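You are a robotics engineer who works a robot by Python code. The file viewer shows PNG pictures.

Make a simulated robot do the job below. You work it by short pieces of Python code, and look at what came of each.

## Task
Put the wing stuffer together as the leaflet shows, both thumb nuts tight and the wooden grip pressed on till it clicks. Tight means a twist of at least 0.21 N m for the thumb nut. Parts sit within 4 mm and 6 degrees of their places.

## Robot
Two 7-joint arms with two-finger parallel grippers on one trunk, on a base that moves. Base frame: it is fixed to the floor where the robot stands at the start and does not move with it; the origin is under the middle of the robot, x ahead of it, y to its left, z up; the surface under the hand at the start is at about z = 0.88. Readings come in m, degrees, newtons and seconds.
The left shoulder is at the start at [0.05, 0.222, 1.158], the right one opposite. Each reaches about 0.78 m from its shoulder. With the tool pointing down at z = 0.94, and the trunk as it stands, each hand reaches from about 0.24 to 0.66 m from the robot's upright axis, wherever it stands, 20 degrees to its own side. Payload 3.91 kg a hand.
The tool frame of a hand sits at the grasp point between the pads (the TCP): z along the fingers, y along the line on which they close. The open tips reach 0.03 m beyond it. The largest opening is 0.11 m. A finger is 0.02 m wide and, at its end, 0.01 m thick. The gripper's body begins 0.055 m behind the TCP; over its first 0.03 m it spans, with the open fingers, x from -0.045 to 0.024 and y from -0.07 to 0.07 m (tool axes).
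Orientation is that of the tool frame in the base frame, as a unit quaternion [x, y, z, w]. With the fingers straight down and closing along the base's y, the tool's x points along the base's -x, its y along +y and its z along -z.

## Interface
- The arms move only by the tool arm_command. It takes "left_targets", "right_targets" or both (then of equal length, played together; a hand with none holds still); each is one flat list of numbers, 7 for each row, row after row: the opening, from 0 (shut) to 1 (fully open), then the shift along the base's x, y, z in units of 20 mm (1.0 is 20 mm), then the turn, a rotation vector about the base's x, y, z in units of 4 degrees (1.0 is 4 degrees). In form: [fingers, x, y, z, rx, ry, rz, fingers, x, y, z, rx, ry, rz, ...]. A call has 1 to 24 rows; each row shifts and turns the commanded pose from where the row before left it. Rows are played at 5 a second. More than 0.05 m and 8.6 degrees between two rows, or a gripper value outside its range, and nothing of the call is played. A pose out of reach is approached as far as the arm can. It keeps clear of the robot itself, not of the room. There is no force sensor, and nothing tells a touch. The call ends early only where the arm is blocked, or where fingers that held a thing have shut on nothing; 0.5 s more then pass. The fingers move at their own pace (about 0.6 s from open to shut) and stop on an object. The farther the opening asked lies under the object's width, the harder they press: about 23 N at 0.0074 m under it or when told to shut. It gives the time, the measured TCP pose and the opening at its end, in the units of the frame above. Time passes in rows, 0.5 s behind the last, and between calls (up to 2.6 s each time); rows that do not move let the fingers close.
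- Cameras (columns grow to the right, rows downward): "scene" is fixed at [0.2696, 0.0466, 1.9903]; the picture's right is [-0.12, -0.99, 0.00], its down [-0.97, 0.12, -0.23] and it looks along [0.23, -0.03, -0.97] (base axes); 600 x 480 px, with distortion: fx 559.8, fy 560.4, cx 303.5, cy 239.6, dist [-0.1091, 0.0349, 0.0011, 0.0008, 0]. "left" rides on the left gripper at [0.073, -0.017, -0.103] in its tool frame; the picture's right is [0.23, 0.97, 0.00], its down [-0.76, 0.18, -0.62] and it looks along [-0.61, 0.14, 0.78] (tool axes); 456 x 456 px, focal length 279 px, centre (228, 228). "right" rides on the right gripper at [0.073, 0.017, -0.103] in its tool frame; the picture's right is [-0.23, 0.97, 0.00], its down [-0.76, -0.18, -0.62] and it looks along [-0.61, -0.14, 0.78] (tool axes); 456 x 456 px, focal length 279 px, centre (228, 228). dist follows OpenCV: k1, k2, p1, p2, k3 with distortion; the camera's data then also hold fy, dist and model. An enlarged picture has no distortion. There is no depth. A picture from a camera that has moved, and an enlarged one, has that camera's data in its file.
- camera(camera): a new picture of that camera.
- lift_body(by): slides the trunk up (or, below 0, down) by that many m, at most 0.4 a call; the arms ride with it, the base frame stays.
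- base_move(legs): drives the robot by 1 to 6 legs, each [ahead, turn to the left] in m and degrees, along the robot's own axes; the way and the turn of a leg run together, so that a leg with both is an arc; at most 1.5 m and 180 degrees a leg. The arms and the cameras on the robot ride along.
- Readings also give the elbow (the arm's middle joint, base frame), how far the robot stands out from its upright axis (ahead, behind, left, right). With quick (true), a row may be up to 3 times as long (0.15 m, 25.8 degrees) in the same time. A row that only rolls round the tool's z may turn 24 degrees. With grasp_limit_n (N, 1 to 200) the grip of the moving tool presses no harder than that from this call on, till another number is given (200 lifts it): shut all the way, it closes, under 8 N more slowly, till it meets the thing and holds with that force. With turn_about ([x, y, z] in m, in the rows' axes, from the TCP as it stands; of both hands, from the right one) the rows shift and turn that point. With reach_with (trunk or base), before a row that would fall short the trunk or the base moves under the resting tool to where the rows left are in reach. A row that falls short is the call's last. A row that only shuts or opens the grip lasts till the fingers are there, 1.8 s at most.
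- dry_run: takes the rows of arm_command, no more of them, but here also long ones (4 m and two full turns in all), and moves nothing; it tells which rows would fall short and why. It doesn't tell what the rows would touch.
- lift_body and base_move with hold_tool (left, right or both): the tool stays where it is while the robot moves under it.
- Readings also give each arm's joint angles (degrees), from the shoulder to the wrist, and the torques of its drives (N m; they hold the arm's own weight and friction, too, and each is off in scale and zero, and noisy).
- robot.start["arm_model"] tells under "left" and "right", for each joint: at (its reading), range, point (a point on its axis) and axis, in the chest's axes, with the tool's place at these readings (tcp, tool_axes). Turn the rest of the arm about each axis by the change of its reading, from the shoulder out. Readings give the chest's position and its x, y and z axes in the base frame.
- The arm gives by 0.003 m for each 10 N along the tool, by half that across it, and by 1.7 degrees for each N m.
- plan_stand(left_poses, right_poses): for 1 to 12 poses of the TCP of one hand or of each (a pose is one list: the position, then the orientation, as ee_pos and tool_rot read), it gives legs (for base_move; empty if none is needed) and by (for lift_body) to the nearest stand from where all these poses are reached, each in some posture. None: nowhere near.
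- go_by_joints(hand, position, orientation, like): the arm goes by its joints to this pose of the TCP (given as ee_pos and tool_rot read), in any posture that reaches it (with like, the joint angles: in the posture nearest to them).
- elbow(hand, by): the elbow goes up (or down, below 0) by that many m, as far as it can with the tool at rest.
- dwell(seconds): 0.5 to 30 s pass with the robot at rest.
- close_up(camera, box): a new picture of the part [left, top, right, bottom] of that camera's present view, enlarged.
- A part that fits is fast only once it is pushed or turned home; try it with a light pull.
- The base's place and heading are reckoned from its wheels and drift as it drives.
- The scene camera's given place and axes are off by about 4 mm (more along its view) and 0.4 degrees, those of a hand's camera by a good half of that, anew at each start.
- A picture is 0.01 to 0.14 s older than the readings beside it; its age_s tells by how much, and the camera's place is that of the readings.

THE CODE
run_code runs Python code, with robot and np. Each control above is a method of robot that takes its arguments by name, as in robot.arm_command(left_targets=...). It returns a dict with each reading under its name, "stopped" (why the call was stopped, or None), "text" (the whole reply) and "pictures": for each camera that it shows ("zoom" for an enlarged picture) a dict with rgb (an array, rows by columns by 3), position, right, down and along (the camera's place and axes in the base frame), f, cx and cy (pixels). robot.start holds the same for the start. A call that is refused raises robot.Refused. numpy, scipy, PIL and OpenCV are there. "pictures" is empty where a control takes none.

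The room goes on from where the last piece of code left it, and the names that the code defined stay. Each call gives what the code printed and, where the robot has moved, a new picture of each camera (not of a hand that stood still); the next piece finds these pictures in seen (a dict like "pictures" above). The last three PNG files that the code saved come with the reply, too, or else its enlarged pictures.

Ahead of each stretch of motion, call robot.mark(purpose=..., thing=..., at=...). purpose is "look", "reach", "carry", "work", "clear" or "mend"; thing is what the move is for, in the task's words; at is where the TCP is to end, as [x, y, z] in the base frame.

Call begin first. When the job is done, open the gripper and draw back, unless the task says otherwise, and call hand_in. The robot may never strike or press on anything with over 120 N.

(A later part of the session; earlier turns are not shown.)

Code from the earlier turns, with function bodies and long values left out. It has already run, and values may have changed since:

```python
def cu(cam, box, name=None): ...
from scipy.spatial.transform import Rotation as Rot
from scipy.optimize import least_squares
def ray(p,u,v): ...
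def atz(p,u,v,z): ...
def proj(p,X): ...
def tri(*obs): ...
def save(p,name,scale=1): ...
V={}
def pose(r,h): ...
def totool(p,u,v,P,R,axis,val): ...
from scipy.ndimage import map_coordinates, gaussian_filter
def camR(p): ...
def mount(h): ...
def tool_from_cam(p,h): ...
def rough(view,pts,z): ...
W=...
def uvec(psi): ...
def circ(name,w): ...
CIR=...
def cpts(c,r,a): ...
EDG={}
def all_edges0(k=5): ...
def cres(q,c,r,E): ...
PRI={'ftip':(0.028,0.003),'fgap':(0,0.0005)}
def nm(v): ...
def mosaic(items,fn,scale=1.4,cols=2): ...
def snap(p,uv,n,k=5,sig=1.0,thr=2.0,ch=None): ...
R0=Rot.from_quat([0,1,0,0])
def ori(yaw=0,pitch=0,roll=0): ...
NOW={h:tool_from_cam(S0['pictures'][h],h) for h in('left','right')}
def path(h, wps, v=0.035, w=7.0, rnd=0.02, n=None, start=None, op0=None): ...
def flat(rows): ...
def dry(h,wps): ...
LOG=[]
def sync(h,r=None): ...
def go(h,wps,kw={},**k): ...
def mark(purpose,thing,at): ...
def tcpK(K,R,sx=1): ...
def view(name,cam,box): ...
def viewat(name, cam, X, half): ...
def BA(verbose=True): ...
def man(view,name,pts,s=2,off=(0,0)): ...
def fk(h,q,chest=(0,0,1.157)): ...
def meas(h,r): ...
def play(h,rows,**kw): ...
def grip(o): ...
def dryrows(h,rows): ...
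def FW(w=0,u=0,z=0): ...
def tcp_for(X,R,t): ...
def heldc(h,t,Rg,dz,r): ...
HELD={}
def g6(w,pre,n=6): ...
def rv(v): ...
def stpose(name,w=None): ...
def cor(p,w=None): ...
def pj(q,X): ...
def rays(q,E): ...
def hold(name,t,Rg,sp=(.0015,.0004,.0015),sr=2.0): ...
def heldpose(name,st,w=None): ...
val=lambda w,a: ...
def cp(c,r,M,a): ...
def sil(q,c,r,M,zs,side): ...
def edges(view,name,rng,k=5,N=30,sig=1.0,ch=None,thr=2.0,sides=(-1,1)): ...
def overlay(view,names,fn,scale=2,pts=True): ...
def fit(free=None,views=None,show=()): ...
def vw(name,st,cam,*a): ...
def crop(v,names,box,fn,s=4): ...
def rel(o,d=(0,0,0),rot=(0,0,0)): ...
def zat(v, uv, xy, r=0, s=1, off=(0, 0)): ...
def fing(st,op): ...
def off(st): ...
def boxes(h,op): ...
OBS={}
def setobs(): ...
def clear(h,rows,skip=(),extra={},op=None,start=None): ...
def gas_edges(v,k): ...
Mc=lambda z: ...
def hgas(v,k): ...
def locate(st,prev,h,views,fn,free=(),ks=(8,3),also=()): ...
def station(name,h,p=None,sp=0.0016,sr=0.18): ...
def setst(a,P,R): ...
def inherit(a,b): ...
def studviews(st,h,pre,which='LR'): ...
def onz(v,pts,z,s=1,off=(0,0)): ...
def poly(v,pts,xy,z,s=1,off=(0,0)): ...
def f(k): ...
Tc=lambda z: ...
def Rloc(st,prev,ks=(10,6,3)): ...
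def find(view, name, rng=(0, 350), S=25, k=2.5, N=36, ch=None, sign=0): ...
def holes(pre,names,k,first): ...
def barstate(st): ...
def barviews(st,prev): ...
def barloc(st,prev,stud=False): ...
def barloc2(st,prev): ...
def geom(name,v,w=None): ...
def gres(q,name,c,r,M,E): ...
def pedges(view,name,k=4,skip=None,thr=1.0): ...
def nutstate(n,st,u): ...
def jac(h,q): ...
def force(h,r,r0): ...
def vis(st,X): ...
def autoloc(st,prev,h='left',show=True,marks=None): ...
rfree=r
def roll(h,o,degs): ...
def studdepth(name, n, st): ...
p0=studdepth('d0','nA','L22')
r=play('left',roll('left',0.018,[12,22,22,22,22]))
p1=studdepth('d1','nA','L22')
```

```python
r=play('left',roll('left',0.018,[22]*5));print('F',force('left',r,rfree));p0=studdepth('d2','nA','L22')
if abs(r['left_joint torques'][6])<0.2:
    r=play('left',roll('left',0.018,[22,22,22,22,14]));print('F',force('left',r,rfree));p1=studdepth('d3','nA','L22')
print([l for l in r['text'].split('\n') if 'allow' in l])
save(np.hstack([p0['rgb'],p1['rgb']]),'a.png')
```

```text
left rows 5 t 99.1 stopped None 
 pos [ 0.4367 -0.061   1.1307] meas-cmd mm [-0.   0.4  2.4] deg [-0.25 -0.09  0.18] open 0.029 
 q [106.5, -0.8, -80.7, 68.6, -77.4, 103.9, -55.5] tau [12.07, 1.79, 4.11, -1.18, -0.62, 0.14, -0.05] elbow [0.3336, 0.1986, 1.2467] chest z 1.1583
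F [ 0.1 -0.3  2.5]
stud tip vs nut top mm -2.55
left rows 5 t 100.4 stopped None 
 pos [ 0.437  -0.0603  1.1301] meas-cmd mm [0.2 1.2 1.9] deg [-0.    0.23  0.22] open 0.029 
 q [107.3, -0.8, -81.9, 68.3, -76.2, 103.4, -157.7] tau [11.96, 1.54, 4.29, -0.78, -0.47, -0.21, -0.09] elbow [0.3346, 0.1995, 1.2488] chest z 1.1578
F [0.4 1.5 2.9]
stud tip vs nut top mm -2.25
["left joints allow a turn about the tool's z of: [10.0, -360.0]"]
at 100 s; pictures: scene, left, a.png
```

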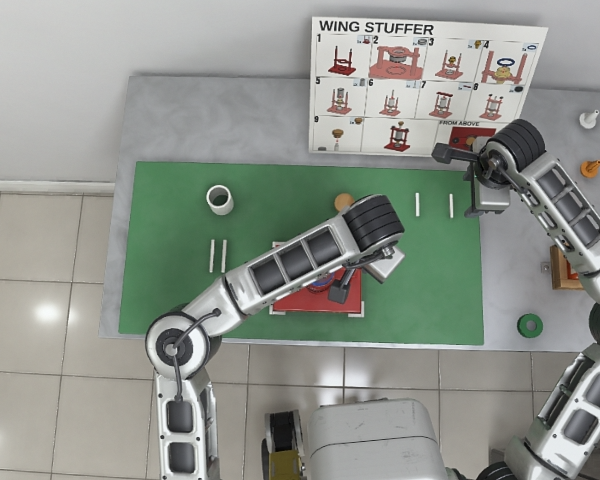

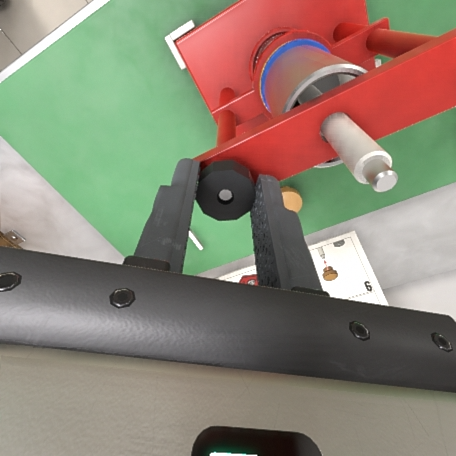

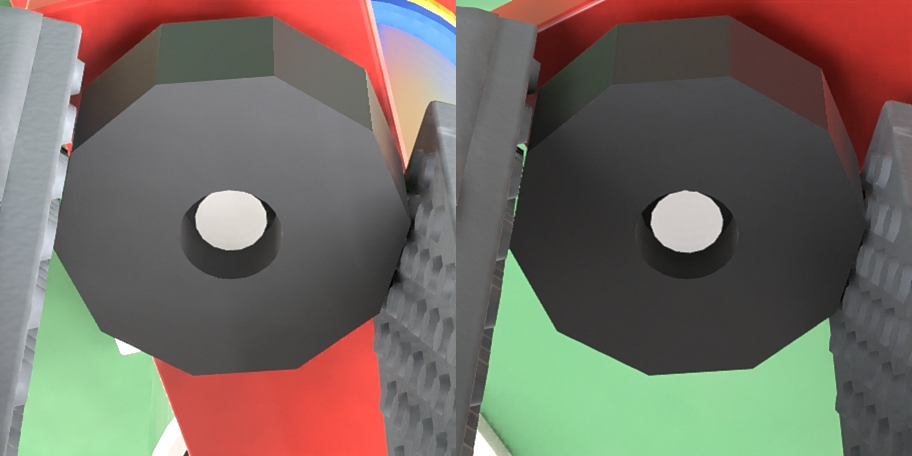

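```python
def rewind(deg,dz=0.,dxy=(0,0),force_n=9):
    n=int(np.ceil(deg/23.5))+1;w=np.ones(n);w[0]=w[-1]=0.55;w=w/w.sum()*deg
    play('left',[rel(0.042,[dxy[0],dxy[1],dz]),rel(0.042)]+roll('left',0.042,-w))
    return play('left',grip(0.018),grasp_limit_n=force_n)
def nutfit(name,n,st):
    vw(name,st,'left',[186,157,264,235])
    for k in [k for k in EDG if 'H'+n in k[1]]: EDG.pop(k)
    for i in range(6): PRI['h_%s%d'%(n,i)]=(W['h_%s%d'%(n,i)] if i in(0,2,5) else 0,[.002,.0005,.002,.01,.01,.3][i])
    find(name,'H%s_h'%n,S=25,sign=-1);fit(['h_%s0'%n,'h_%s1'%n,'h_%s2'%n],[name],None)
    for k in(9,4,3): pedges(name,'#H%s_p'%n,k,skip=0.9,thr=0.5);edges(name,'H%s_h'%n,(0,350),3,thr=0.4);fit(['h_%s*'%n],[name],None)
    d=g6(W,'h_'+n);print('nut in hand',(d[:3]*1e3).round(2),np.degrees(d[3:]).round(1))
r=rewind(324,dz=0.0015)
nutfit('d4','nA','L22');p0=studdepth('d4','nA','L22');overlay('d4',['HnA_h'],'a.png',1.5)
```

```text
left rows 17 t 104.4 stopped None 
 pos [ 0.4374 -0.0609  1.1288] meas-cmd mm [ 0.6  0.6 -0.9] deg [-0.04  0.09  0.28] open 0.0422 
 q [130.8, -4.9, -117.7, 68.4, -40.4, 82.3, 153.6] tau [13.16, 2.85, 3.36, -3.67, -0.14, -0.04, 0.03] elbow [0.2799, 0.1796, 1.3414] chest z 1.1562
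left rows 1 t 105.3 stopped None 
 pos [ 0.4371 -0.0612  1.1295] meas-cmd mm [ 0.4  0.2 -0.2] deg [-0.1   0.06 -0.04] open 0.0295 
 q [130.8, -4.9, -117.6, 68.4, -40.5, 82.3, 153.3] tau [12.88, 3.37, 3.39, -4.07, -0.2, -0.03, 0.06] elbow [0.2799, 0.1805, 1.344] chest z 1.1562
nut in hand [-0.42 -0.1  19.21] [-1.  -0.3 -0.2]
stud tip vs nut top mm -1.95
at 105 s; pictures: scene, left, a.png
```

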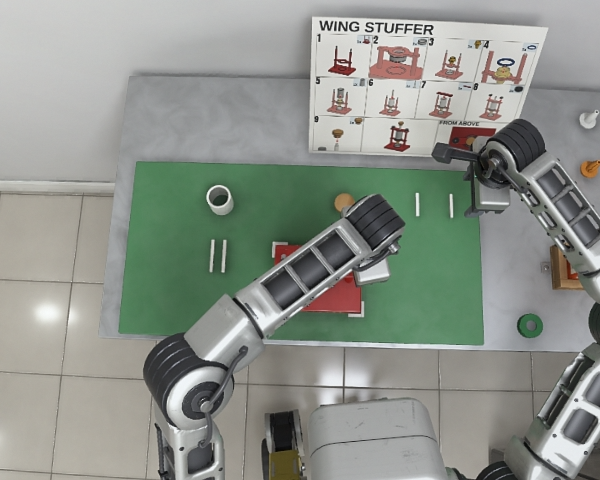

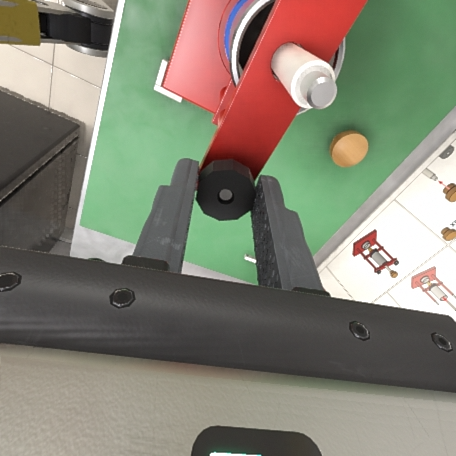

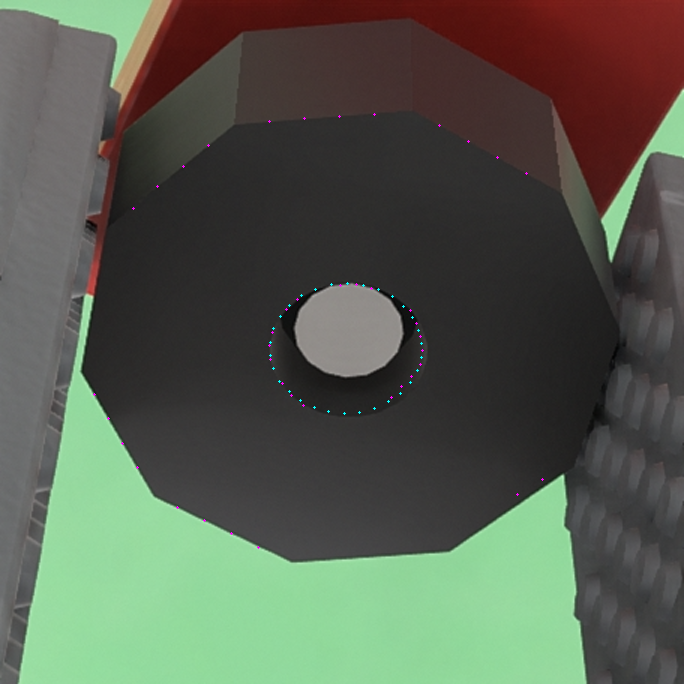

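```python
FEED=[True]
def turn(degs):
    rows=np.array(roll('left',0.018,degs))
    if FEED[0]:
        R2=rows.copy();R2[:,3]=-np.array(degs)/360*0.00125/0.02
        try: return play('left',R2)
        except robot.Refused as e: print('refused',e);FEED[0]=False
    return play('left',np.vstack([rel(0.018,[0,0,-sum(degs)/360*0.00125]),rows]))
def stroke(segs,n='nA',st='L22'):
    tot=0
    for s in segs:
        r=turn(s);tot+=sum(s);nutfit('d',n,st);studdepth('d',n,st)
        if r['left_joint torques'][6]<-0.17 or abs(np.degrees(W['h_%s5'%n]))>3: print('resistance after',tot);break
    return r,tot
r,tot=stroke([[12]+[23]*7,[23]*6+[13]]);overlay('d',['HnA_h'],'a.png',1.2)
```

```text
left rows 8 t 107.3 stopped None 
 pos [ 0.4371 -0.0607  1.1286] meas-cmd mm [ 0.4  0.8 -0.5] deg [-0.11 -0.19 -0.03] open 0.0295 
 q [114.7, -0.2, -93.1, 69.0, -65.9, 95.7, -9.2] tau [13.35, 3.37, 4.64, -2.61, -0.46, 0.4, -0.03] elbow [0.3229, 0.2005, 1.2827] chest z 1.159
nut in hand [ 0.27 -0.06 17.97] [ 0.1 -0.   0.3]
stud tip vs nut top mm -1.6
left rows 7 t 109.1 stopped None 
 pos [ 0.4374 -0.0611  1.1286] meas-cmd mm [ 0.7  0.4 -0. ] deg [-0.26  0.17  0.07] open 0.0295 
 q [106.5, -0.7, -81.0, 68.6, -77.2, 103.7, -157.7] tau [13.76, 1.03, 5.33, -1.34, -0.38, 0.16, -0.04] elbow [0.3341, 0.2002, 1.2459] chest z 1.1562
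nut in hand [ 0.3  -0.15 18.01] [ 0.2 -0.1  0.4]
stud tip vs nut top mm -1.05
at 109 s; pictures: scene, left, a.png
```

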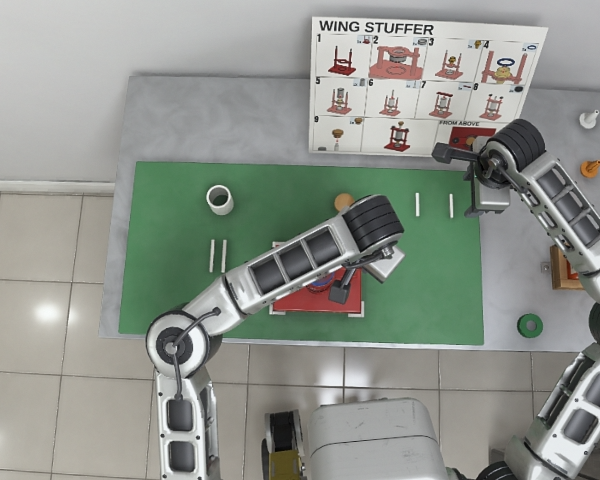

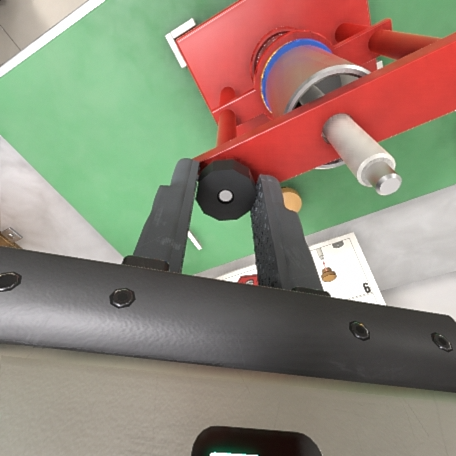

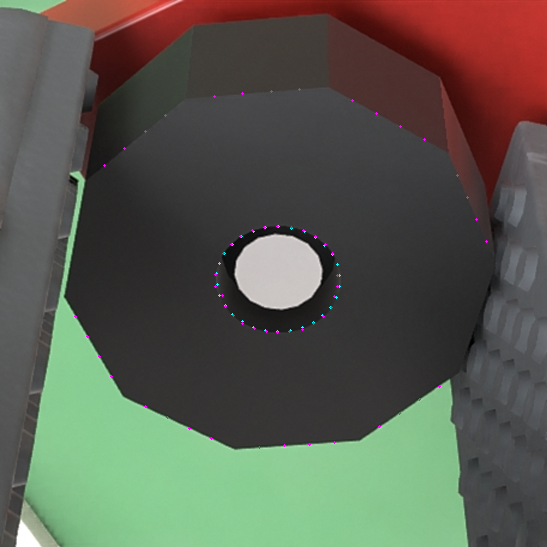

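```python
r=rewind(324,dz=0.0003)
r,tot=stroke([[14]+[23.5]*4,[21.6]*5,[23.5]*4+[14]]);overlay('d',['HnA_h'],'a.png',1.2)
```

```text
left rows 17 t 113.1 stopped None 
 pos [ 0.4373 -0.0609  1.129 ] meas-cmd mm [0.5 0.6 0. ] deg [0.04 0.17 0.04] open 0.0425 
 q [129.8, -4.5, -116.6, 68.5, -41.9, 82.7, 154.1] tau [12.65, 2.99, 3.18, -4.41, -0.27, -0.01, 0.09] elbow [0.2802, 0.1808, 1.3406] chest z 1.1587
left rows 1 t 114.3 stopped None 
 pos [ 0.4369 -0.0603  1.1289] meas-cmd mm [ 0.2  1.1 -0. ] deg [-0.01  0.19  0.06] open 0.0295 
 q [129.8, -4.4, -116.6, 68.6, -41.9, 82.7, 154.1] tau [12.4, 3.04, 3.43, -4.99, -0.63, -0.26, -0.02] elbow [0.2856, 0.1804, 1.3409] chest z 1.1587
left rows 5 t 115.8 stopped None 
 pos [ 0.4375 -0.0616  1.1286] meas-cmd mm [ 0.8 -0.1  0. ] deg [ 0.15 -0.22 -0.01] open 0.0293 
 q [119.7, -1.0, -100.8, 68.8, -58.5, 91.1, 53.2] tau [13.47, 2.84, 4.43, -3.33, -0.59, 0.55, -0.05] elbow [0.3104, 0.1977, 1.3019] chest z 1.1583
nut in hand [-0.32 -0.08 18.08] [ 0.2 -0.1  0.3]
stud tip vs nut top mm -0.7
left rows 5 t 117.2 stopped None 
 pos [ 0.4373 -0.0614  1.1273] meas-cmd mm [ 0.6  0.1 -0.9] deg [-0.15 -0.08 -0.32] open 0.0293 
 q [112.1, -0.3, -89.4, 68.8, -69.4, 98.1, -51.6] tau [13.72, 3.91, 4.67, -2.83, -1.03, 0.2, 0.0] elbow [0.3253, 0.1991, 1.2687] chest z 1.1568
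nut in hand [-0.33 -0.08 18.16] [ 0.1 -0.1  0.6]
stud tip vs nut top mm -0.3
left rows 5 t 118.5 stopped None 
 pos [ 0.4366 -0.0606  1.1272] meas-cmd mm [-0.1  0.8 -0.6] deg [-0.12  0.26 -0.17] open 0.0293 
 q [106.2, -0.7, -80.7, 68.6, -77.5, 104.0, -157.8] tau [13.02, 1.48, 4.67, -1.84, -0.89, -0.05, -0.03] elbow [0.3358, 0.1959, 1.242] chest z 1.1568
nut in hand [-0.31 -0.17 18.19] [ 0.2 -0.1  0.8]
stud tip vs nut top mm 0.1
at 119 s; pictures: scene, a.png
```

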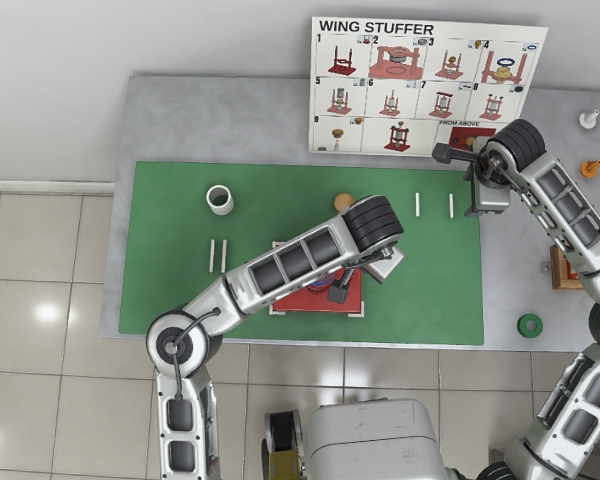

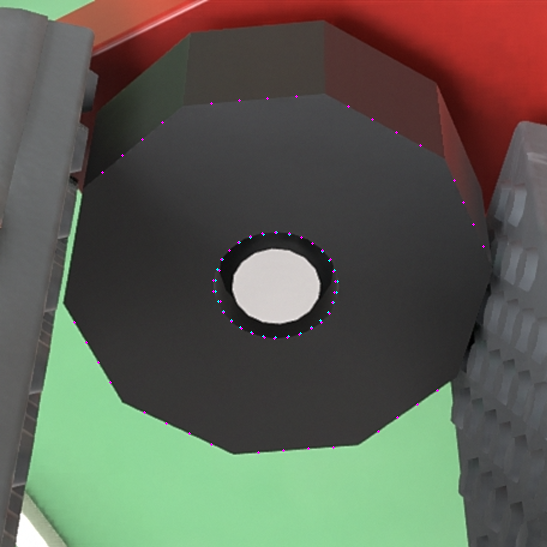

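```python
r=rewind(324,dz=0.0002)
r,tot=stroke([[14]+[23.5]*4,[18]*4,[18]*4,[18]*4]);overlay('d',['HnA_h'],'a.png',1.2)
```

```text
left rows 17 t 122.6 stopped None 
 pos [ 0.4366 -0.0608  1.1277] meas-cmd mm [-0.1  0.7 -0.3] deg [-0.17  0.13  0.4 ] open 0.0422 
 q [129.8, -4.3, -116.5, 68.9, -42.0, 82.5, 154.5] tau [12.68, 3.23, 3.27, -3.61, -0.21, -0.01, -0.08] elbow [0.2817, 0.1844, 1.3397] chest z 1.1583
left rows 1 t 123.8 stopped None 
 pos [ 0.4365 -0.0603  1.1274] meas-cmd mm [-0.2  1.1 -0.6] deg [-0.15  0.23 -0.1 ] open 0.0293 
 q [129.7, -4.2, -116.4, 68.9, -42.1, 82.5, 154.1] tau [12.4, 2.96, 3.34, -4.51, -0.27, 0.09, 0.03] elbow [0.2817, 0.1844, 1.3397] chest z 1.1583
left rows 5 t 125.7 stopped None 
 pos [ 0.4373 -0.0617  1.1269] meas-cmd mm [ 0.6 -0.3 -0.7] deg [ 0.17 -0.02  0.14] open 0.0294 
 q [118.8, -1.0, -99.7, 68.8, -59.8, 91.8, 53.9] tau [15.19, 2.47, 4.98, -3.58, -0.28, 0.02, 0.05] elbow [0.3115, 0.1988, 1.2996] chest z 1.1583
nut in hand [-0.03 -0.09 17.58] [ 0.2 -0.1  0.4]
stud tip vs nut top mm 0.45
left rows 4 t 127.0 stopped None 
 pos [ 0.4373 -0.0616  1.1261] meas-cmd mm [ 0.6 -0.2 -1.3] deg [-0.1  -0.25 -0.11] open 0.0294 
 q [113.8, -0.1, -92.2, 69.3, -67.1, 96.1, -15.7] tau [14.5, 3.6, 5.5, -2.76, -0.55, 0.52, -0.04] elbow [0.3217, 0.2016, 1.2774] chest z 1.1579
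nut in hand [ 0.   -0.07 17.58] [ 0.1 -0.1  0.7]
stud tip vs nut top mm 0.7
left rows 4 t 128.2 stopped None 
 pos [ 0.4372 -0.0611  1.1259] meas-cmd mm [ 0.5  0.4 -1.2] deg [-0.05  0.25 -0.03] open 0.0294 
 q [109.1, -0.5, -85.3, 68.7, -73.4, 100.9, -86.5] tau [15.19, 2.15, 5.62, -2.54, -0.99, -0.11, -0.08] elbow [0.3318, 0.1989, 1.2594] chest z 1.1579
nut in hand [ 0.17 -0.11 17.53] [-0.  -0.1  0.9]
stud tip vs nut top mm 0.95
left rows 4 t 129.4 stopped None 
 pos [ 0.4367 -0.061   1.1254] meas-cmd mm [ 0.   0.4 -1.5] deg [ 0.21  0.11 -0.09] open 0.0294 
 q [106.3, -0.8, -81.3, 68.8, -77.3, 103.7, -157.7] tau [14.47, 2.64, 5.41, -1.97, -0.97, 0.25, -0.06] elbow [0.3343, 0.2026, 1.2426] chest z 1.1584
nut in hand [ 0.14 -0.14 17.68] [ 0.  -0.2  1. ]
stud tip vs nut top mm 1.2
at 129 s; pictures: scene, a.png
```

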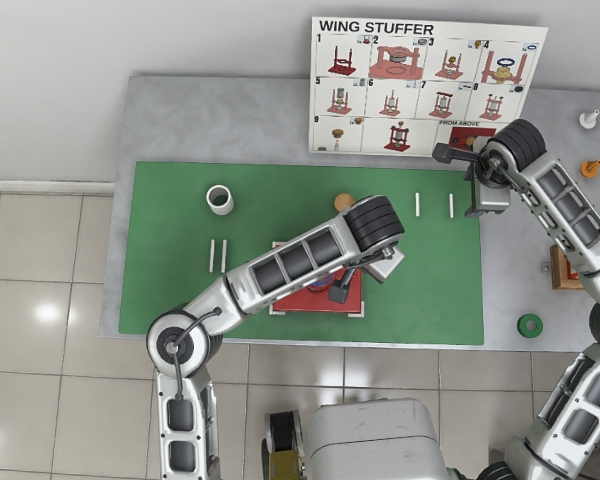

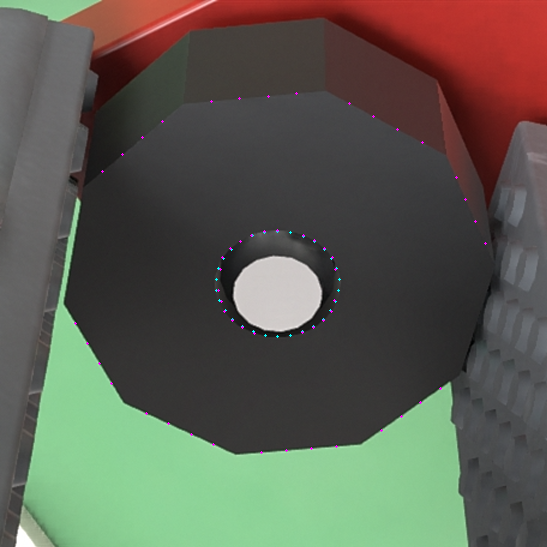

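```python
r=rewind(324,dz=0.0)
r,tot=stroke([[18]*4,[18]*3,[18]*2,[18]*2,[18]*2,[18]*2,[18]*3]);overlay('d',['HnA_h'],'a.png',1.2)
```

```text
left rows 17 t 134.1 stopped None 
 pos [ 0.4372 -0.0614  1.1253] meas-cmd mm [ 0.5  0.  -1.5] deg [-0.19  0.16  0.07] open 0.0423 
 q [129.0, -4.1, -115.5, 68.9, -43.2, 82.9, 154.9] tau [12.44, 3.72, 3.42, -3.58, -0.22, -0.01, 0.02] elbow [0.2861, 0.1851, 1.3356] chest z 1.1579
left rows 1 t 135.3 stopped None 
 pos [ 0.4373 -0.0614  1.1252] meas-cmd mm [ 0.5  0.1 -1.7] deg [-0.19  0.15  0.08] open 0.0292 
 q [129.0, -4.1, -115.5, 68.9, -43.2, 82.8, 154.9] tau [12.63, 2.97, 3.78, -4.25, -0.12, 0.11, 0.0] elbow [0.2861, 0.1851, 1.3356] chest z 1.1579
left rows 4 t 136.6 stopped None 
 pos [ 0.4368 -0.0609  1.1251] meas-cmd mm [ 0.1  0.6 -1.5] deg [ 0.11  0.23 -0.18] open 0.0292 
 q [121.4, -1.5, -104.0, 68.7, -55.4, 89.3, 87.9] tau [13.48, 3.45, 4.0, -4.41, -0.87, 0.07, -0.03] elbow [0.3075, 0.1954, 1.3087] chest z 1.1579
nut in hand [ 0.5  -0.11 17.48] [0.1 0.  0.7]
stud tip vs nut top mm 1.45
left rows 3 t 137.6 stopped None 
 pos [ 0.4373 -0.0604  1.1248] meas-cmd mm [ 0.6  1.  -1.7] deg [ 0.45  0.24 -0.11] open 0.0292 
 q [117.3, -0.9, -98.1, 68.6, -61.5, 93.0, 36.2] tau [13.72, 3.04, 4.57, -3.53, -0.86, -0.1, -0.04] elbow [0.3139, 0.1969, 1.2931] chest z 1.1583
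nut in hand [-0.53  0.63 17.44] [ 0.2 -0.1  0.1]
stud tip vs nut top mm -0.25
left rows 2 t 138.4 stopped None 
 pos [ 0.4376 -0.062   1.1244] meas-cmd mm [ 0.9 -0.5 -1.9] deg [-0.1   0.06 -0.04] open 0.0295 
 q [114.4, -0.3, -93.6, 69.0, -65.8, 95.2, 1.7] tau [13.67, 3.55, 4.7, -2.61, -0.8, 0.03, -0.14] elbow [0.3215, 0.1993, 1.2807] chest z 1.1582
nut in hand [-0.9   0.21 15.44] [-0.2  0.1  0.1]
stud tip vs nut top mm -1.4
left rows 2 t 139.2 stopped None 
 pos [ 0.4373 -0.0608  1.1246] meas-cmd mm [ 0.6  0.6 -1.6] deg [-0.2   0.11  0.39] open 0.0295 
 q [111.8, -0.2, -89.8, 69.0, -69.4, 97.7, -32.9] tau [13.7, 2.34, 4.94, -2.12, -0.95, -0.15, -0.19] elbow [0.3243, 0.2019, 1.2688] chest z 1.1582
nut in hand [ 0.16 -0.16 15.67] [0.1 0.1 2.6]
stud tip vs nut top mm -1.1
resistance after 198
at 139 s; pictures: scene, left, a.png
```

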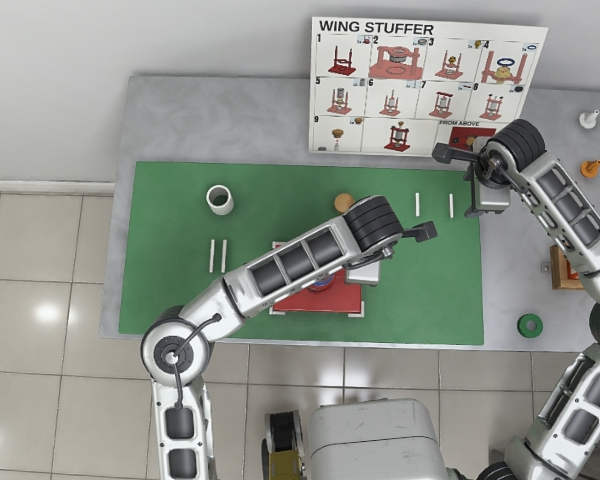

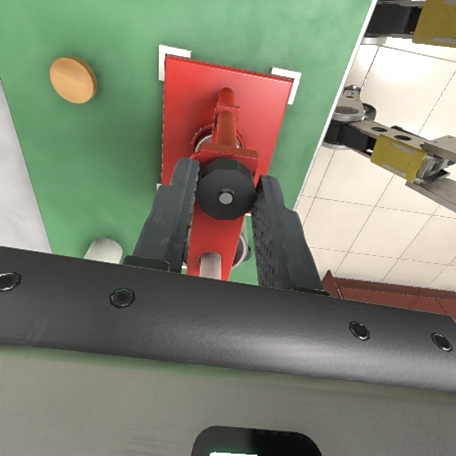

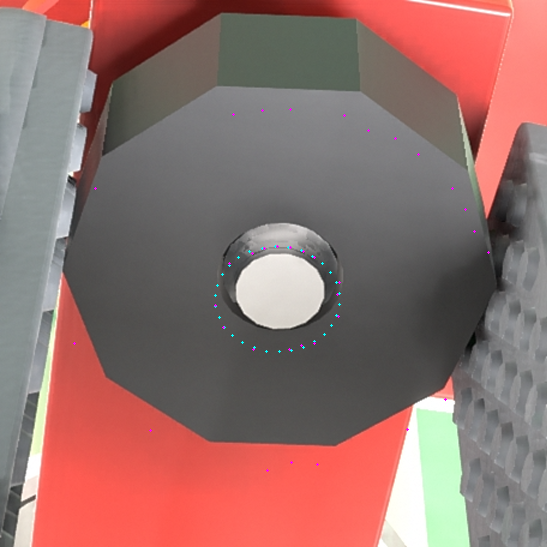

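```python
def nutman(name,n,verts,s):
    q=cor(V[name]);E=(np.array(verts,float)+.5)/s-.5
    def f(x):
        for i,j in enumerate((0,1,2,5)): W['h_%s%d'%(n,j)]=x[i]
        c,M=heldpose(n,V[name]['st']);U=pj(q,cp(c,0.015,M,np.radians(np.arange(10)*36)));D=E[:,None]-U[None];k=np.linalg.norm(D,axis=2).argmin(1);return D[np.arange(len(E)),k].ravel()
    W['h_%s3'%n]=W['h_%s4'%n]=0.
    s_=least_squares(f,[0,0,0.0175,0],x_scale=[1e-3,1e-3,1e-3,.1]);print('nut',s_.x[:3]*1e3,np.degrees(s_.x[3]),'rms',np.sqrt(np.mean(f(s_.x)**2)))
nutman('d','nA',[(218,86),(360,91),(466,169),(497,281),(446,386),(337,446),(209,441),(105,376),(63,266),(103,156)],1.2)
def nutfit(name,n,st):
    # whole-outline search, so that one wrong edge cannot lead it astray
    vw(name,st,'left',[186,157,264,235]);p=V[name];q=cor(p);g=np.log(gaussian_filter(p['rgb'].astype(float),(2,2,0))+15);G=np.sqrt((np.gradient(g,axis=0)**2+np.gradient(g,axis=1)**2).sum(2));G=np.sqrt(np.minimum(G,0.08))
    a=np.radians(np.arange(11)*36);Vt=0.015*np.c_[np.cos(a),np.sin(a),0*a];L=np.vstack([Vt[:-1]*(1-s)+Vt[1:]*s for s in(.1,.3,.5,.7,.9)]+[cpts(np.zeros(3),W['ar'],np.radians(np.arange(0,360,24)))])
    P,R=stpose(st);best=(0,)
    for th in np.radians(np.arange(-18,18,2)):
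        B=L@(HELD[n]@rv([0,0,th])).T
        for x in np.arange(-.0016,.00161,.0002):
            for z in np.arange(.0165,.0205,.0005):
                for y in(-.0003,-.0001,.0001):
                    s=map_coordinates(G,pj(q,P+(B+[x,y,z])@R.T).T[::-1],order=1).sum()
                    if s>best[0]: best=(s,x,y,z,0,0,th)
    for i in range(6): W['h_%s%d'%(n,i)]=best[i+1];PRI['h_%s%d'%(n,i)]=(best[i+1],[.001,.0005,.001,.005,.005,.1][i])
    for k in [k for k in EDG if 'H'+n in k[1]]: EDG.pop(k)
    for k in(4,3): pedges(name,'#H%s_p'%n,k,skip=0.9,thr=0.5);edges(name,'H%s_h'%n,(0,350),2.5,thr=0.4);fit(['h_%s*'%n],[name],None)
    d=g6(W,'h_'+n);print('nut in hand',(d[:3]*1e3).round(2),np.degrees(d[3:]).round(1))
nutfit('d','nA','L22');studdepth('d','nA','L22')
t7=[(r['left_joint torques'][6]) for h,r in LOG if h=='right'];print('idle left wrist torque',np.mean(t7),np.std(t7))
```

```text
nut [ 0.6539 -0.0363 17.9659] -7.115681278237817 rms 1.1733708927597652
nut in hand [ 0.75 -0.12 17.66] [-0.  -0.1 -7.1]
stud tip vs nut top mm 1.8
idle left wrist torque 0.008214285714285714 0.018526731927632767
at 139 s; pictures: 609_zoom.png, 610_zoom.png
```

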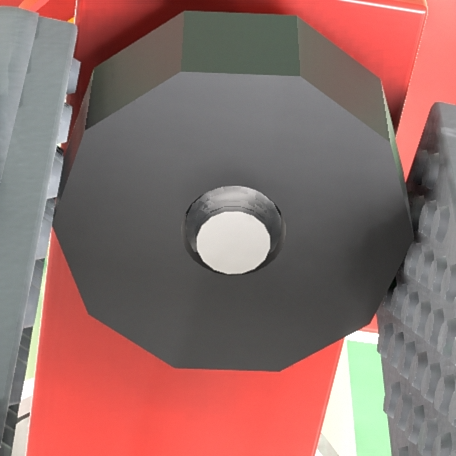

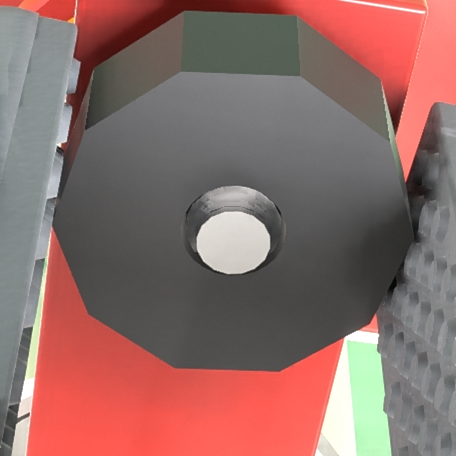

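```python
def tighten(n,st,target=0.36,step=5,maxn=6):
    for i in range(maxn):
        r=play('left',roll('left',0.018,[step]));nutfit('d',n,st)
        if r['left_joint torques'][6]<-target or np.degrees(W['h_%s5'%n])>5: break
    return r
r=play('left',roll('left',0.018,[7]))
r=play('left',grip(0.018),grasp_limit_n=200);nutfit('d','nA','L22')
r=tighten('nA','L22');studdepth('d','nA','L22');overlay('d',['HnA_h'],'a.png',1.2)
```

```text
left rows 1 t 139.8 stopped None 
 pos [ 0.4379 -0.0604  1.1249] meas-cmd mm [ 1.2  1.1 -1.3] deg [-0.23 -0.01 -0.17] open 0.0297 
 q [111.3, 0.0, -89.1, 69.3, -70.1, 98.0, -40.2] tau [13.7, 2.29, 4.81, -2.82, -0.95, 0.04, -0.13] elbow [0.3285, 0.2026, 1.2637] chest z 1.1582
left rows 1 t 140.2 stopped None 
 pos [ 0.438  -0.0604  1.1249] meas-cmd mm [ 1.3  1.  -1.3] deg [-0.23 -0.01 -0.2 ] open 0.0287 
 q [111.4, 0.1, -89.1, 69.4, -70.1, 98.0, -40.2] tau [14.27, 2.27, 4.81, -2.12, -0.33, 0.08, -0.1] elbow [0.3261, 0.2059, 1.2652] chest z 1.1582
nut in hand [ 1.27 -0.14 17.71] [ 0.  -0.   1.3]
left rows 1 t 140.8 stopped None 
 pos [ 0.4374 -0.0604  1.125 ] meas-cmd mm [ 0.7  1.1 -1.2] deg [-0.16  0.04  0.65] open 0.0287 
 q [111.1, 0.1, -88.7, 69.3, -70.4, 98.3, -44.3] tau [13.29, 1.32, 5.43, -1.57, -0.22, 0.09, -0.21] elbow [0.3281, 0.2035, 1.2667] chest z 1.1582
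nut in hand [ 1.58 -0.15 17.77] [ 0.  -0.1  4.5]
left rows 1 t 141.3 stopped None 
 pos [ 0.4376 -0.0607  1.125 ] meas-cmd mm [ 0.9  0.7 -1.2] deg [-0.23  0.09  0.42] open 0.0283 
 q [110.8, -0.1, -88.3, 69.2, -70.9, 98.6, -49.4] tau [12.52, 1.56, 4.94, -0.98, -0.13, -0.04, -0.1] elbow [0.3288, 0.2045, 1.2676] chest z 1.1583
nut in hand [ 0.94 -0.02 17.88] [ 0.  -0.1  9.9]
stud tip vs nut top mm 1.8
at 141 s; pictures: scene, left, a.png
```

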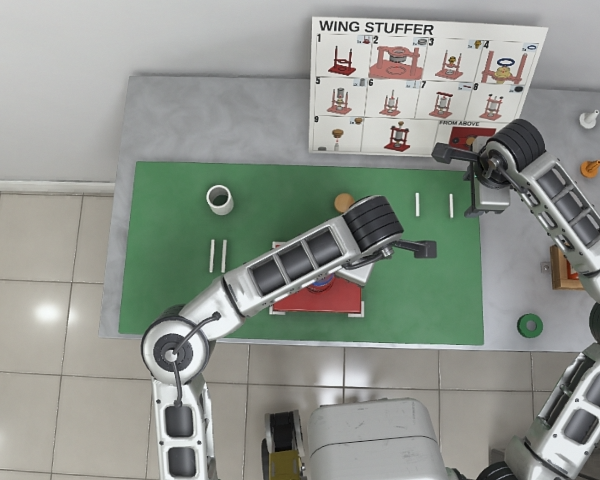

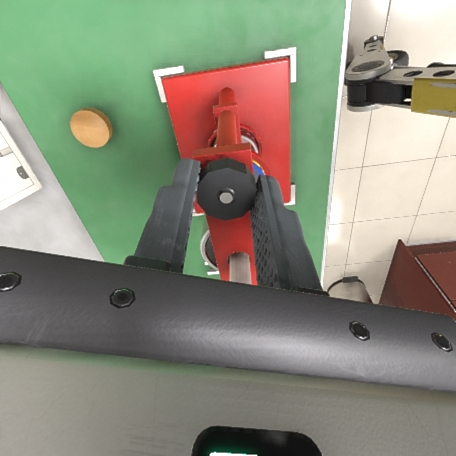

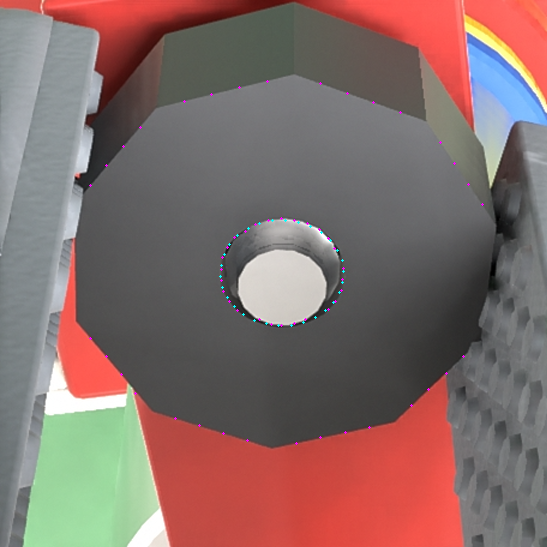

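```python
def tighten(n,st,target=0.36,step=5,maxn=8):
    for i in range(maxn):
        r=play('left',roll('left',0.018,[step]));nutfit('d',n,st)
        if r['left_joint torques'][6]<-target: break
    return r
r=tighten('nA','L22',maxn=6);studdepth('d','nA','L22');overlay('d',['HnA_h'],'a.png',1.2)
```

```text
left rows 1 t 141.9 stopped None 
 pos [ 0.4373 -0.0608  1.1255] meas-cmd mm [ 0.6  0.6 -0.7] deg [-0.22  0.08  0.07] open 0.028 
 q [110.5, 0.0, -87.8, 69.3, -71.4, 98.9, -54.7] tau [12.16, 1.38, 4.95, -1.09, -0.08, 0.05, -0.05] elbow [0.329, 0.2008, 1.2662] chest z 1.1583
nut in hand [ 0.96 -0.14 17.59] [ 0. -0. 15.]
left rows 1 t 142.4 stopped None 
 pos [ 0.4377 -0.0604  1.1254] meas-cmd mm [ 0.9  1.  -0.8] deg [-0.19  0.07  0.69] open 0.0278 
 q [110.1, -0.1, -87.4, 69.1, -71.7, 99.2, -59.0] tau [12.52, 0.69, 4.7, -1.93, -0.57, -0.11, -0.32] elbow [0.3283, 0.2058, 1.2622] chest z 1.1582
nut in hand [ 1.13 -0.16 17.47] [ 0.  -0.  16.6]
left rows 1 t 142.9 stopped None 
 pos [ 0.4383 -0.0609  1.1246] meas-cmd mm [ 1.6  0.6 -1.5] deg [-0.29  0.05  0.75] open 0.0278 
 q [109.9, -0.1, -86.9, 69.2, -72.2, 99.4, -63.8] tau [12.39, 0.88, 4.54, -0.81, -0.14, 0.08, -0.38] elbow [0.3307, 0.2033, 1.2606] chest z 1.1582
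nut in hand [ 1.33 -0.19 17.36] [  0.    0.  -17.9]
stud tip vs nut top mm 1.75
at 143 s; pictures: scene, left, a.png
```

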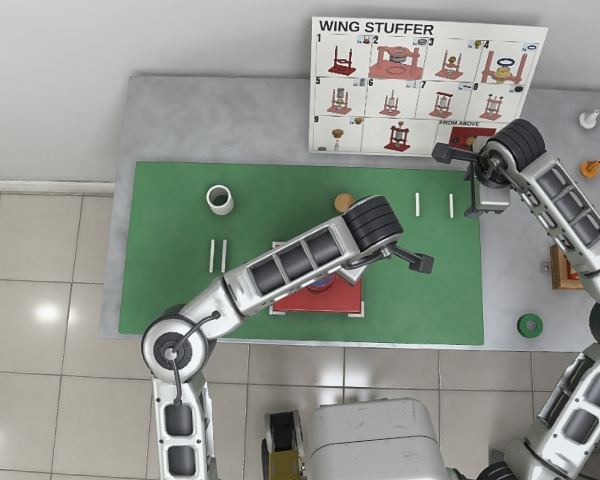

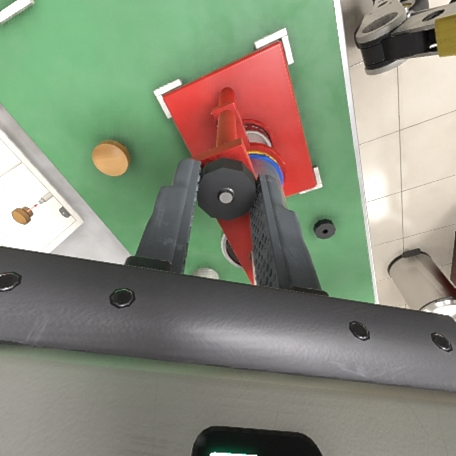

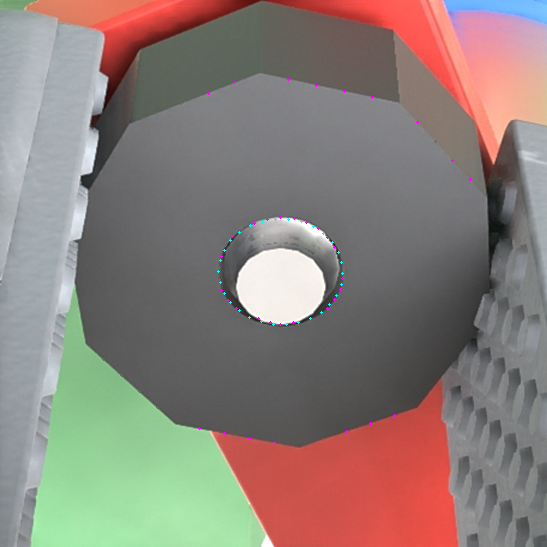

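```python
mark('clear','thumb nut',NOW['left'][0]+[0,0,0.035])
r=play('left',grip(0.042))
P,R=NOW['left'];yaw0=np.degrees((R*R0.inv()).as_rotvec()[2]);print(yaw0)
OBS.pop('nutA');OBS['nutR']=(FW(0,-.06)[:2],1.09,1.108,.015);OBS['barL']=(FW(0,.06)[:2],1.08,1.091,.022)
RB=ori(255.5);PB=np.array([W['ex'],W['ey'],0.8962+W['ftip']])
rows=path('left',[(P+[0,0,0.035],None,None),(FW(-0.065,-0.02,1.165),ori(yaw0+70),None),(FW(-0.07,0.14,1.13),ori(220),None),(PB+[0,0,0.045],RB,0.045)],v=0.034,w=20,rnd=0.02)
print(len(rows));clear('left',rows);dryrows('left',rows)
```

```text
left rows 1 t 143.4 stopped None 
 pos [ 0.4377 -0.0599  1.1232] meas-cmd mm [ 1.   1.5 -3. ] deg [-0.23  0.01  0.23] open 0.0418 
 q [109.7, 0.0, -87.0, 69.4, -72.3, 99.3, -64.3] tau [13.87, 1.56, 5.19, -1.55, -0.15, 0.05, 0.0] elbow [0.3294, 0.1998, 1.2593] chest z 1.1582
43.999999999999815
17
clearance mm: {'postR': (24, 'f-', 0), 'studR': (17, 'f-', 1), 'barrel': (23, 'f+', 0), 'rod': (14, 'f-', 4), 'nutB': (33, 'f-', 16), 'nutR': (6, 'f-', 0), 'barL': (31, 'f+', 9)}
dry: every row is in reach
at 143 s; pictures: scene, left
```

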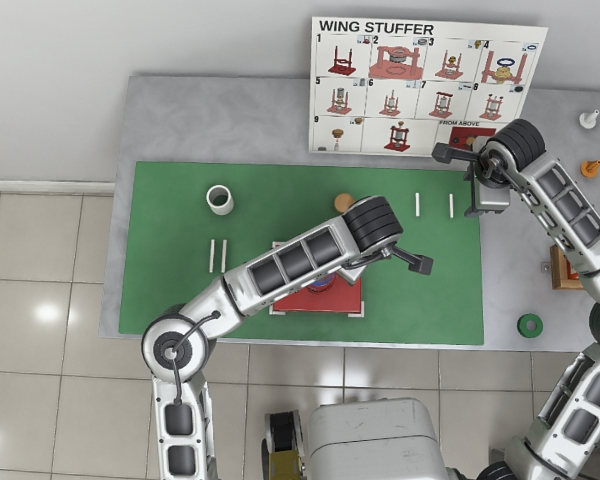

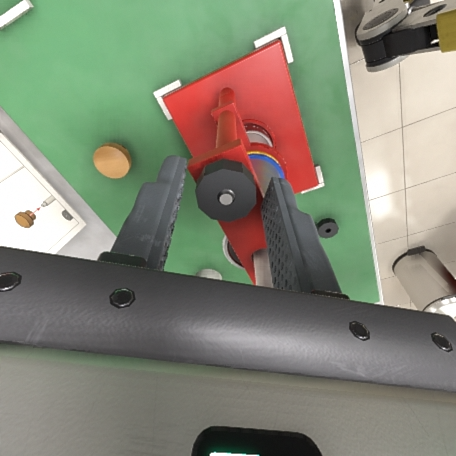

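```python
wp=[(P+[0,0,0.035],None,None),(FW(-0.07,-0.04,1.165),ori(yaw0+55),None),(FW(-0.075,0.14,1.13),ori(205),None),(PB+[0,0,0.045],RB,0.045)]
rows=path('left',wp,v=0.034,w=20,rnd=0.02);clear('left',rows)
mark('reach','thumb nut',PB)
try: r=play('left',rows)
except robot.Refused as e: print('refused',e);raise SystemExit
station('L23','left');vw('l23','L23','left',[W['ex'],W['ey'],0.9],0.03);vw('s23','L23','scene',FW(0,0,1.08),0.07)
W.update(wz=1.1062,wr=0.015);CIR['NR']=('fR','wz','wr');CIR['NL']=('fL','wz','wr')
mosaic([('l23',['nutB']),('s23',['U_L','U_0','Q_t','studL','studR','T_o'])],'a.png',1.6)
```

```text
clearance mm: {'postR': (24, 'f-', 0), 'studR': (17, 'f-', 1), 'barrel': (24, 'f+', 0), 'rod': (29, 'f-', 4), 'nutB': (33, 'f-', 15), 'nutR': (6, 'f-', 0), 'barL': (31, 'body', 12)}
refused row 3 steps farther than a row can; nothing moved
Traceback (most recent call last):
  File "code99", line 6, in <module>
    except robot.Refused as e: print('refused',e);raise SystemExit
                                                  ^^^^^^^^^^^^^^^^
SystemExit
at 143 s; pictures: scene
```

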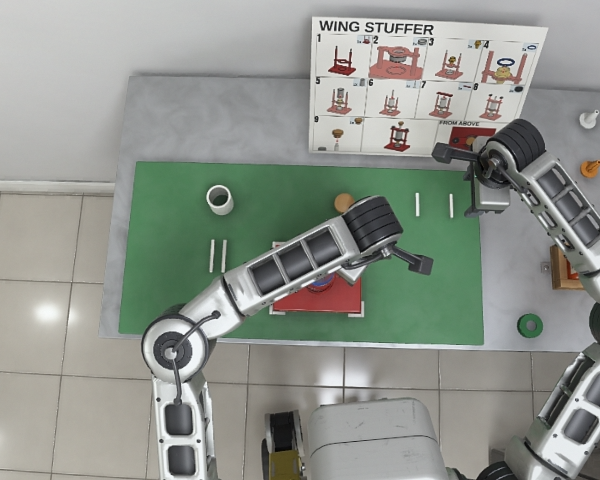

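```python
RB=ori(183.5)
wp=[(P+[0,0,0.035],None,None),(FW(-0.07,-0.04,1.165),ori(yaw0+25),None),(FW(-0.075,0.145,1.13),ori(130),None),(PB+[0,0,0.045],RB,0.045)]
rows=path('left',wp,v=0.034,w=8.2,rnd=0.02);clear('left',rows)
r=play('left',rows)
station('L23','left');vw('l23','L23','left',[W['ex'],W['ey'],0.9],0.03);vw('s23','L23','scene',FW(0,0,1.08),0.07)
W.update(wz=1.1062,wr=0.015);CIR['NR']=('fR','wz','wr');CIR['NL']=('fL','wz','wr')
mosaic([('l23',['nutB']),('s23',['U_L','U_0','Q_t','studL','studR','T_o'])],'a.png',1.6)
```

```text
clearance mm: {'postR': (24, 'f-', 0), 'studL': (33, 'f-', 8), 'studR': (17, 'f-', 1), 'barrel': (24, 'f+', 0), 'rod': (29, 'f-', 5), 'nutB': (33, 'f+', 19), 'nutR': (6, 'f-', 0), 'barL': (29, 'f-', 8)}
left rows 20 t 147.8 stopped None 
 pos [0.413  0.1686 0.9694] meas-cmd mm [ 1.1  0.9 -2.3] deg [0.04 0.08 0.08] open 0.0446 
 q [108.6, 42.7, -112.5, 110.2, -80.2, 76.6, 67.3] tau [11.61, -1.54, 5.51, -0.86, -0.26, -0.03, -0.05] elbow [0.2699, 0.4085, 1.2249] chest z 1.1568
at 148 s; pictures: scene, left, a.png
```

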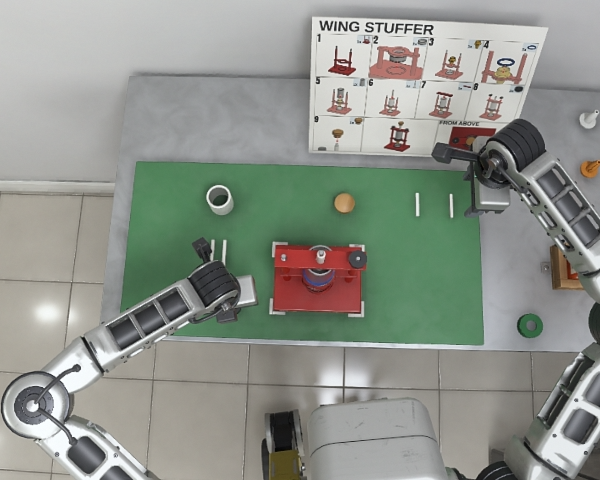

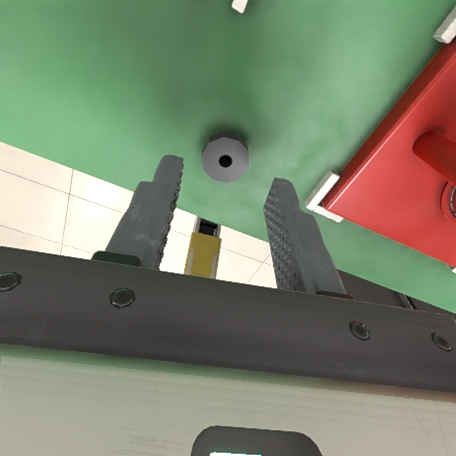

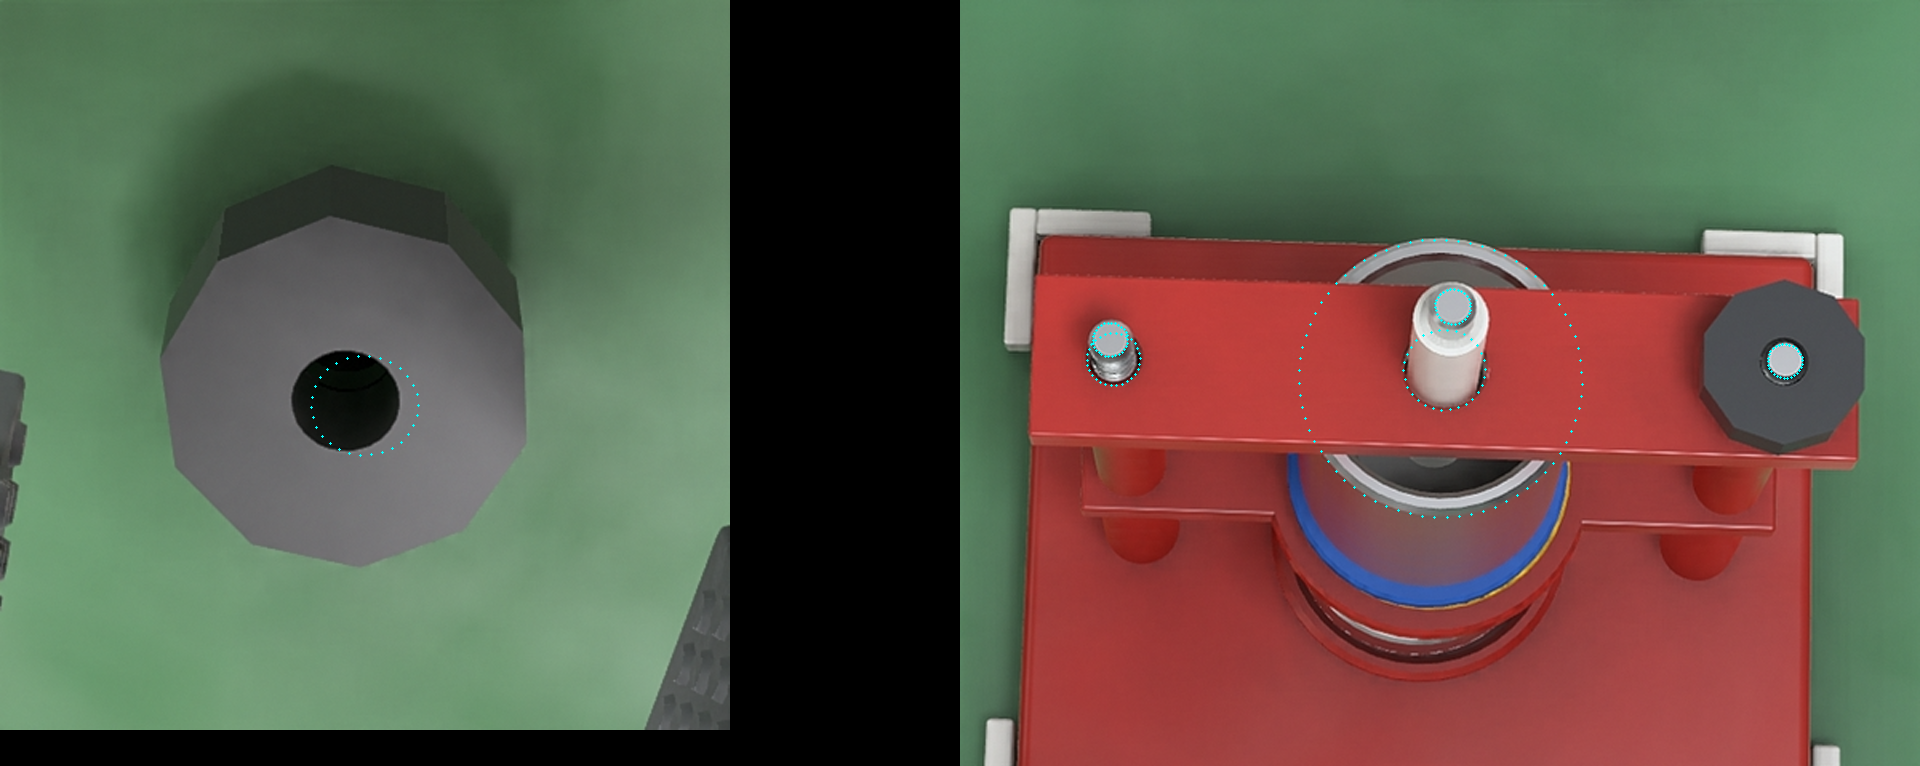

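```python
find('l23','nutB',sign=-1);fit(['st_L23_*'],['L23'],None)
for k in(6,3): edges('l23','nutB',(0,350),3);pedges('l23','#B',k);fit(['st_L23_*','et'],['L23'],None if k>3 else ['et'])
o=off('L23');dR=RB*Rot.from_matrix(stpose('L23')[1]).inv();print(o,np.degrees(dR.as_rotvec()),np.degrees(W['et']))
r=go('left',[(PB+o,ori(162+np.degrees(W['et'])),0.043)],v=0.014)
station('L24','left');inherit('L24','L23');vw('l24','L24','left',[W['ex'],W['ey'],0.9],0.036)
find('l24','nutB',sign=-1);fit(['st_L24_*'],['L24'],None);pedges('l24','#B',4);fit(['st_L24_*'],['L24'],())
P,R=stpose('L24');nut_t=R.T@(np.array([W['ex'],W['ey'],W['az']])-P);print('nut in tool',nut_t)
overlay('l24',['nutB',fing('L24',r['left_opening'])],'a.png',1.5)
if np.abs(nut_t[:2]).max()<0.0011: r=play('left',grip(0.018))
```

```text
et=0.3658(16.7)
st_L23_ [ 0.  -1.6 -0.1] [-0.01  0.    0.  ] sd [0.2 0.2 0.4]
{}
[-0.0015  0.0001  0.0026] [-0.0525 -0.0635 -0.022 ] 20.95613937589735
left rows 5 t 149.3 stopped None 
 pos [0.4117 0.1687 0.9274] meas-cmd mm [ 1.2  0.8 -1.9] deg [-0.03  0.09 -0.09] open 0.042 
 q [103.8, 42.3, -114.7, 110.2, -85.4, 72.3, 67.9] tau [11.68, -1.37, 5.32, -0.5, -0.27, -0.04, 0.04] elbow [0.2778, 0.4079, 1.2046] chest z 1.1568

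st_L24_ [-0.4 -0.1 -1. ] [ 0.01 -0.01  0.  ] sd [0.2 0.1 0.4]
{}
nut in tool [0.0003 0.001  0.0188]
left rows 1 t 149.9 stopped None 
 pos [0.4117 0.1688 0.9272] meas-cmd mm [ 1.2  0.9 -2. ] deg [-0.03  0.09 -0.09] open 0.0279 
 q [103.8, 42.3, -114.7, 110.2, -85.4, 72.3, 67.9] tau [11.8, -1.67, 5.54, -0.69, -0.17, -0.02, 0.0] elbow [0.2778, 0.4079, 1.2046] chest z 1.1568
at 150 s; pictures: scene, left, a.png
```

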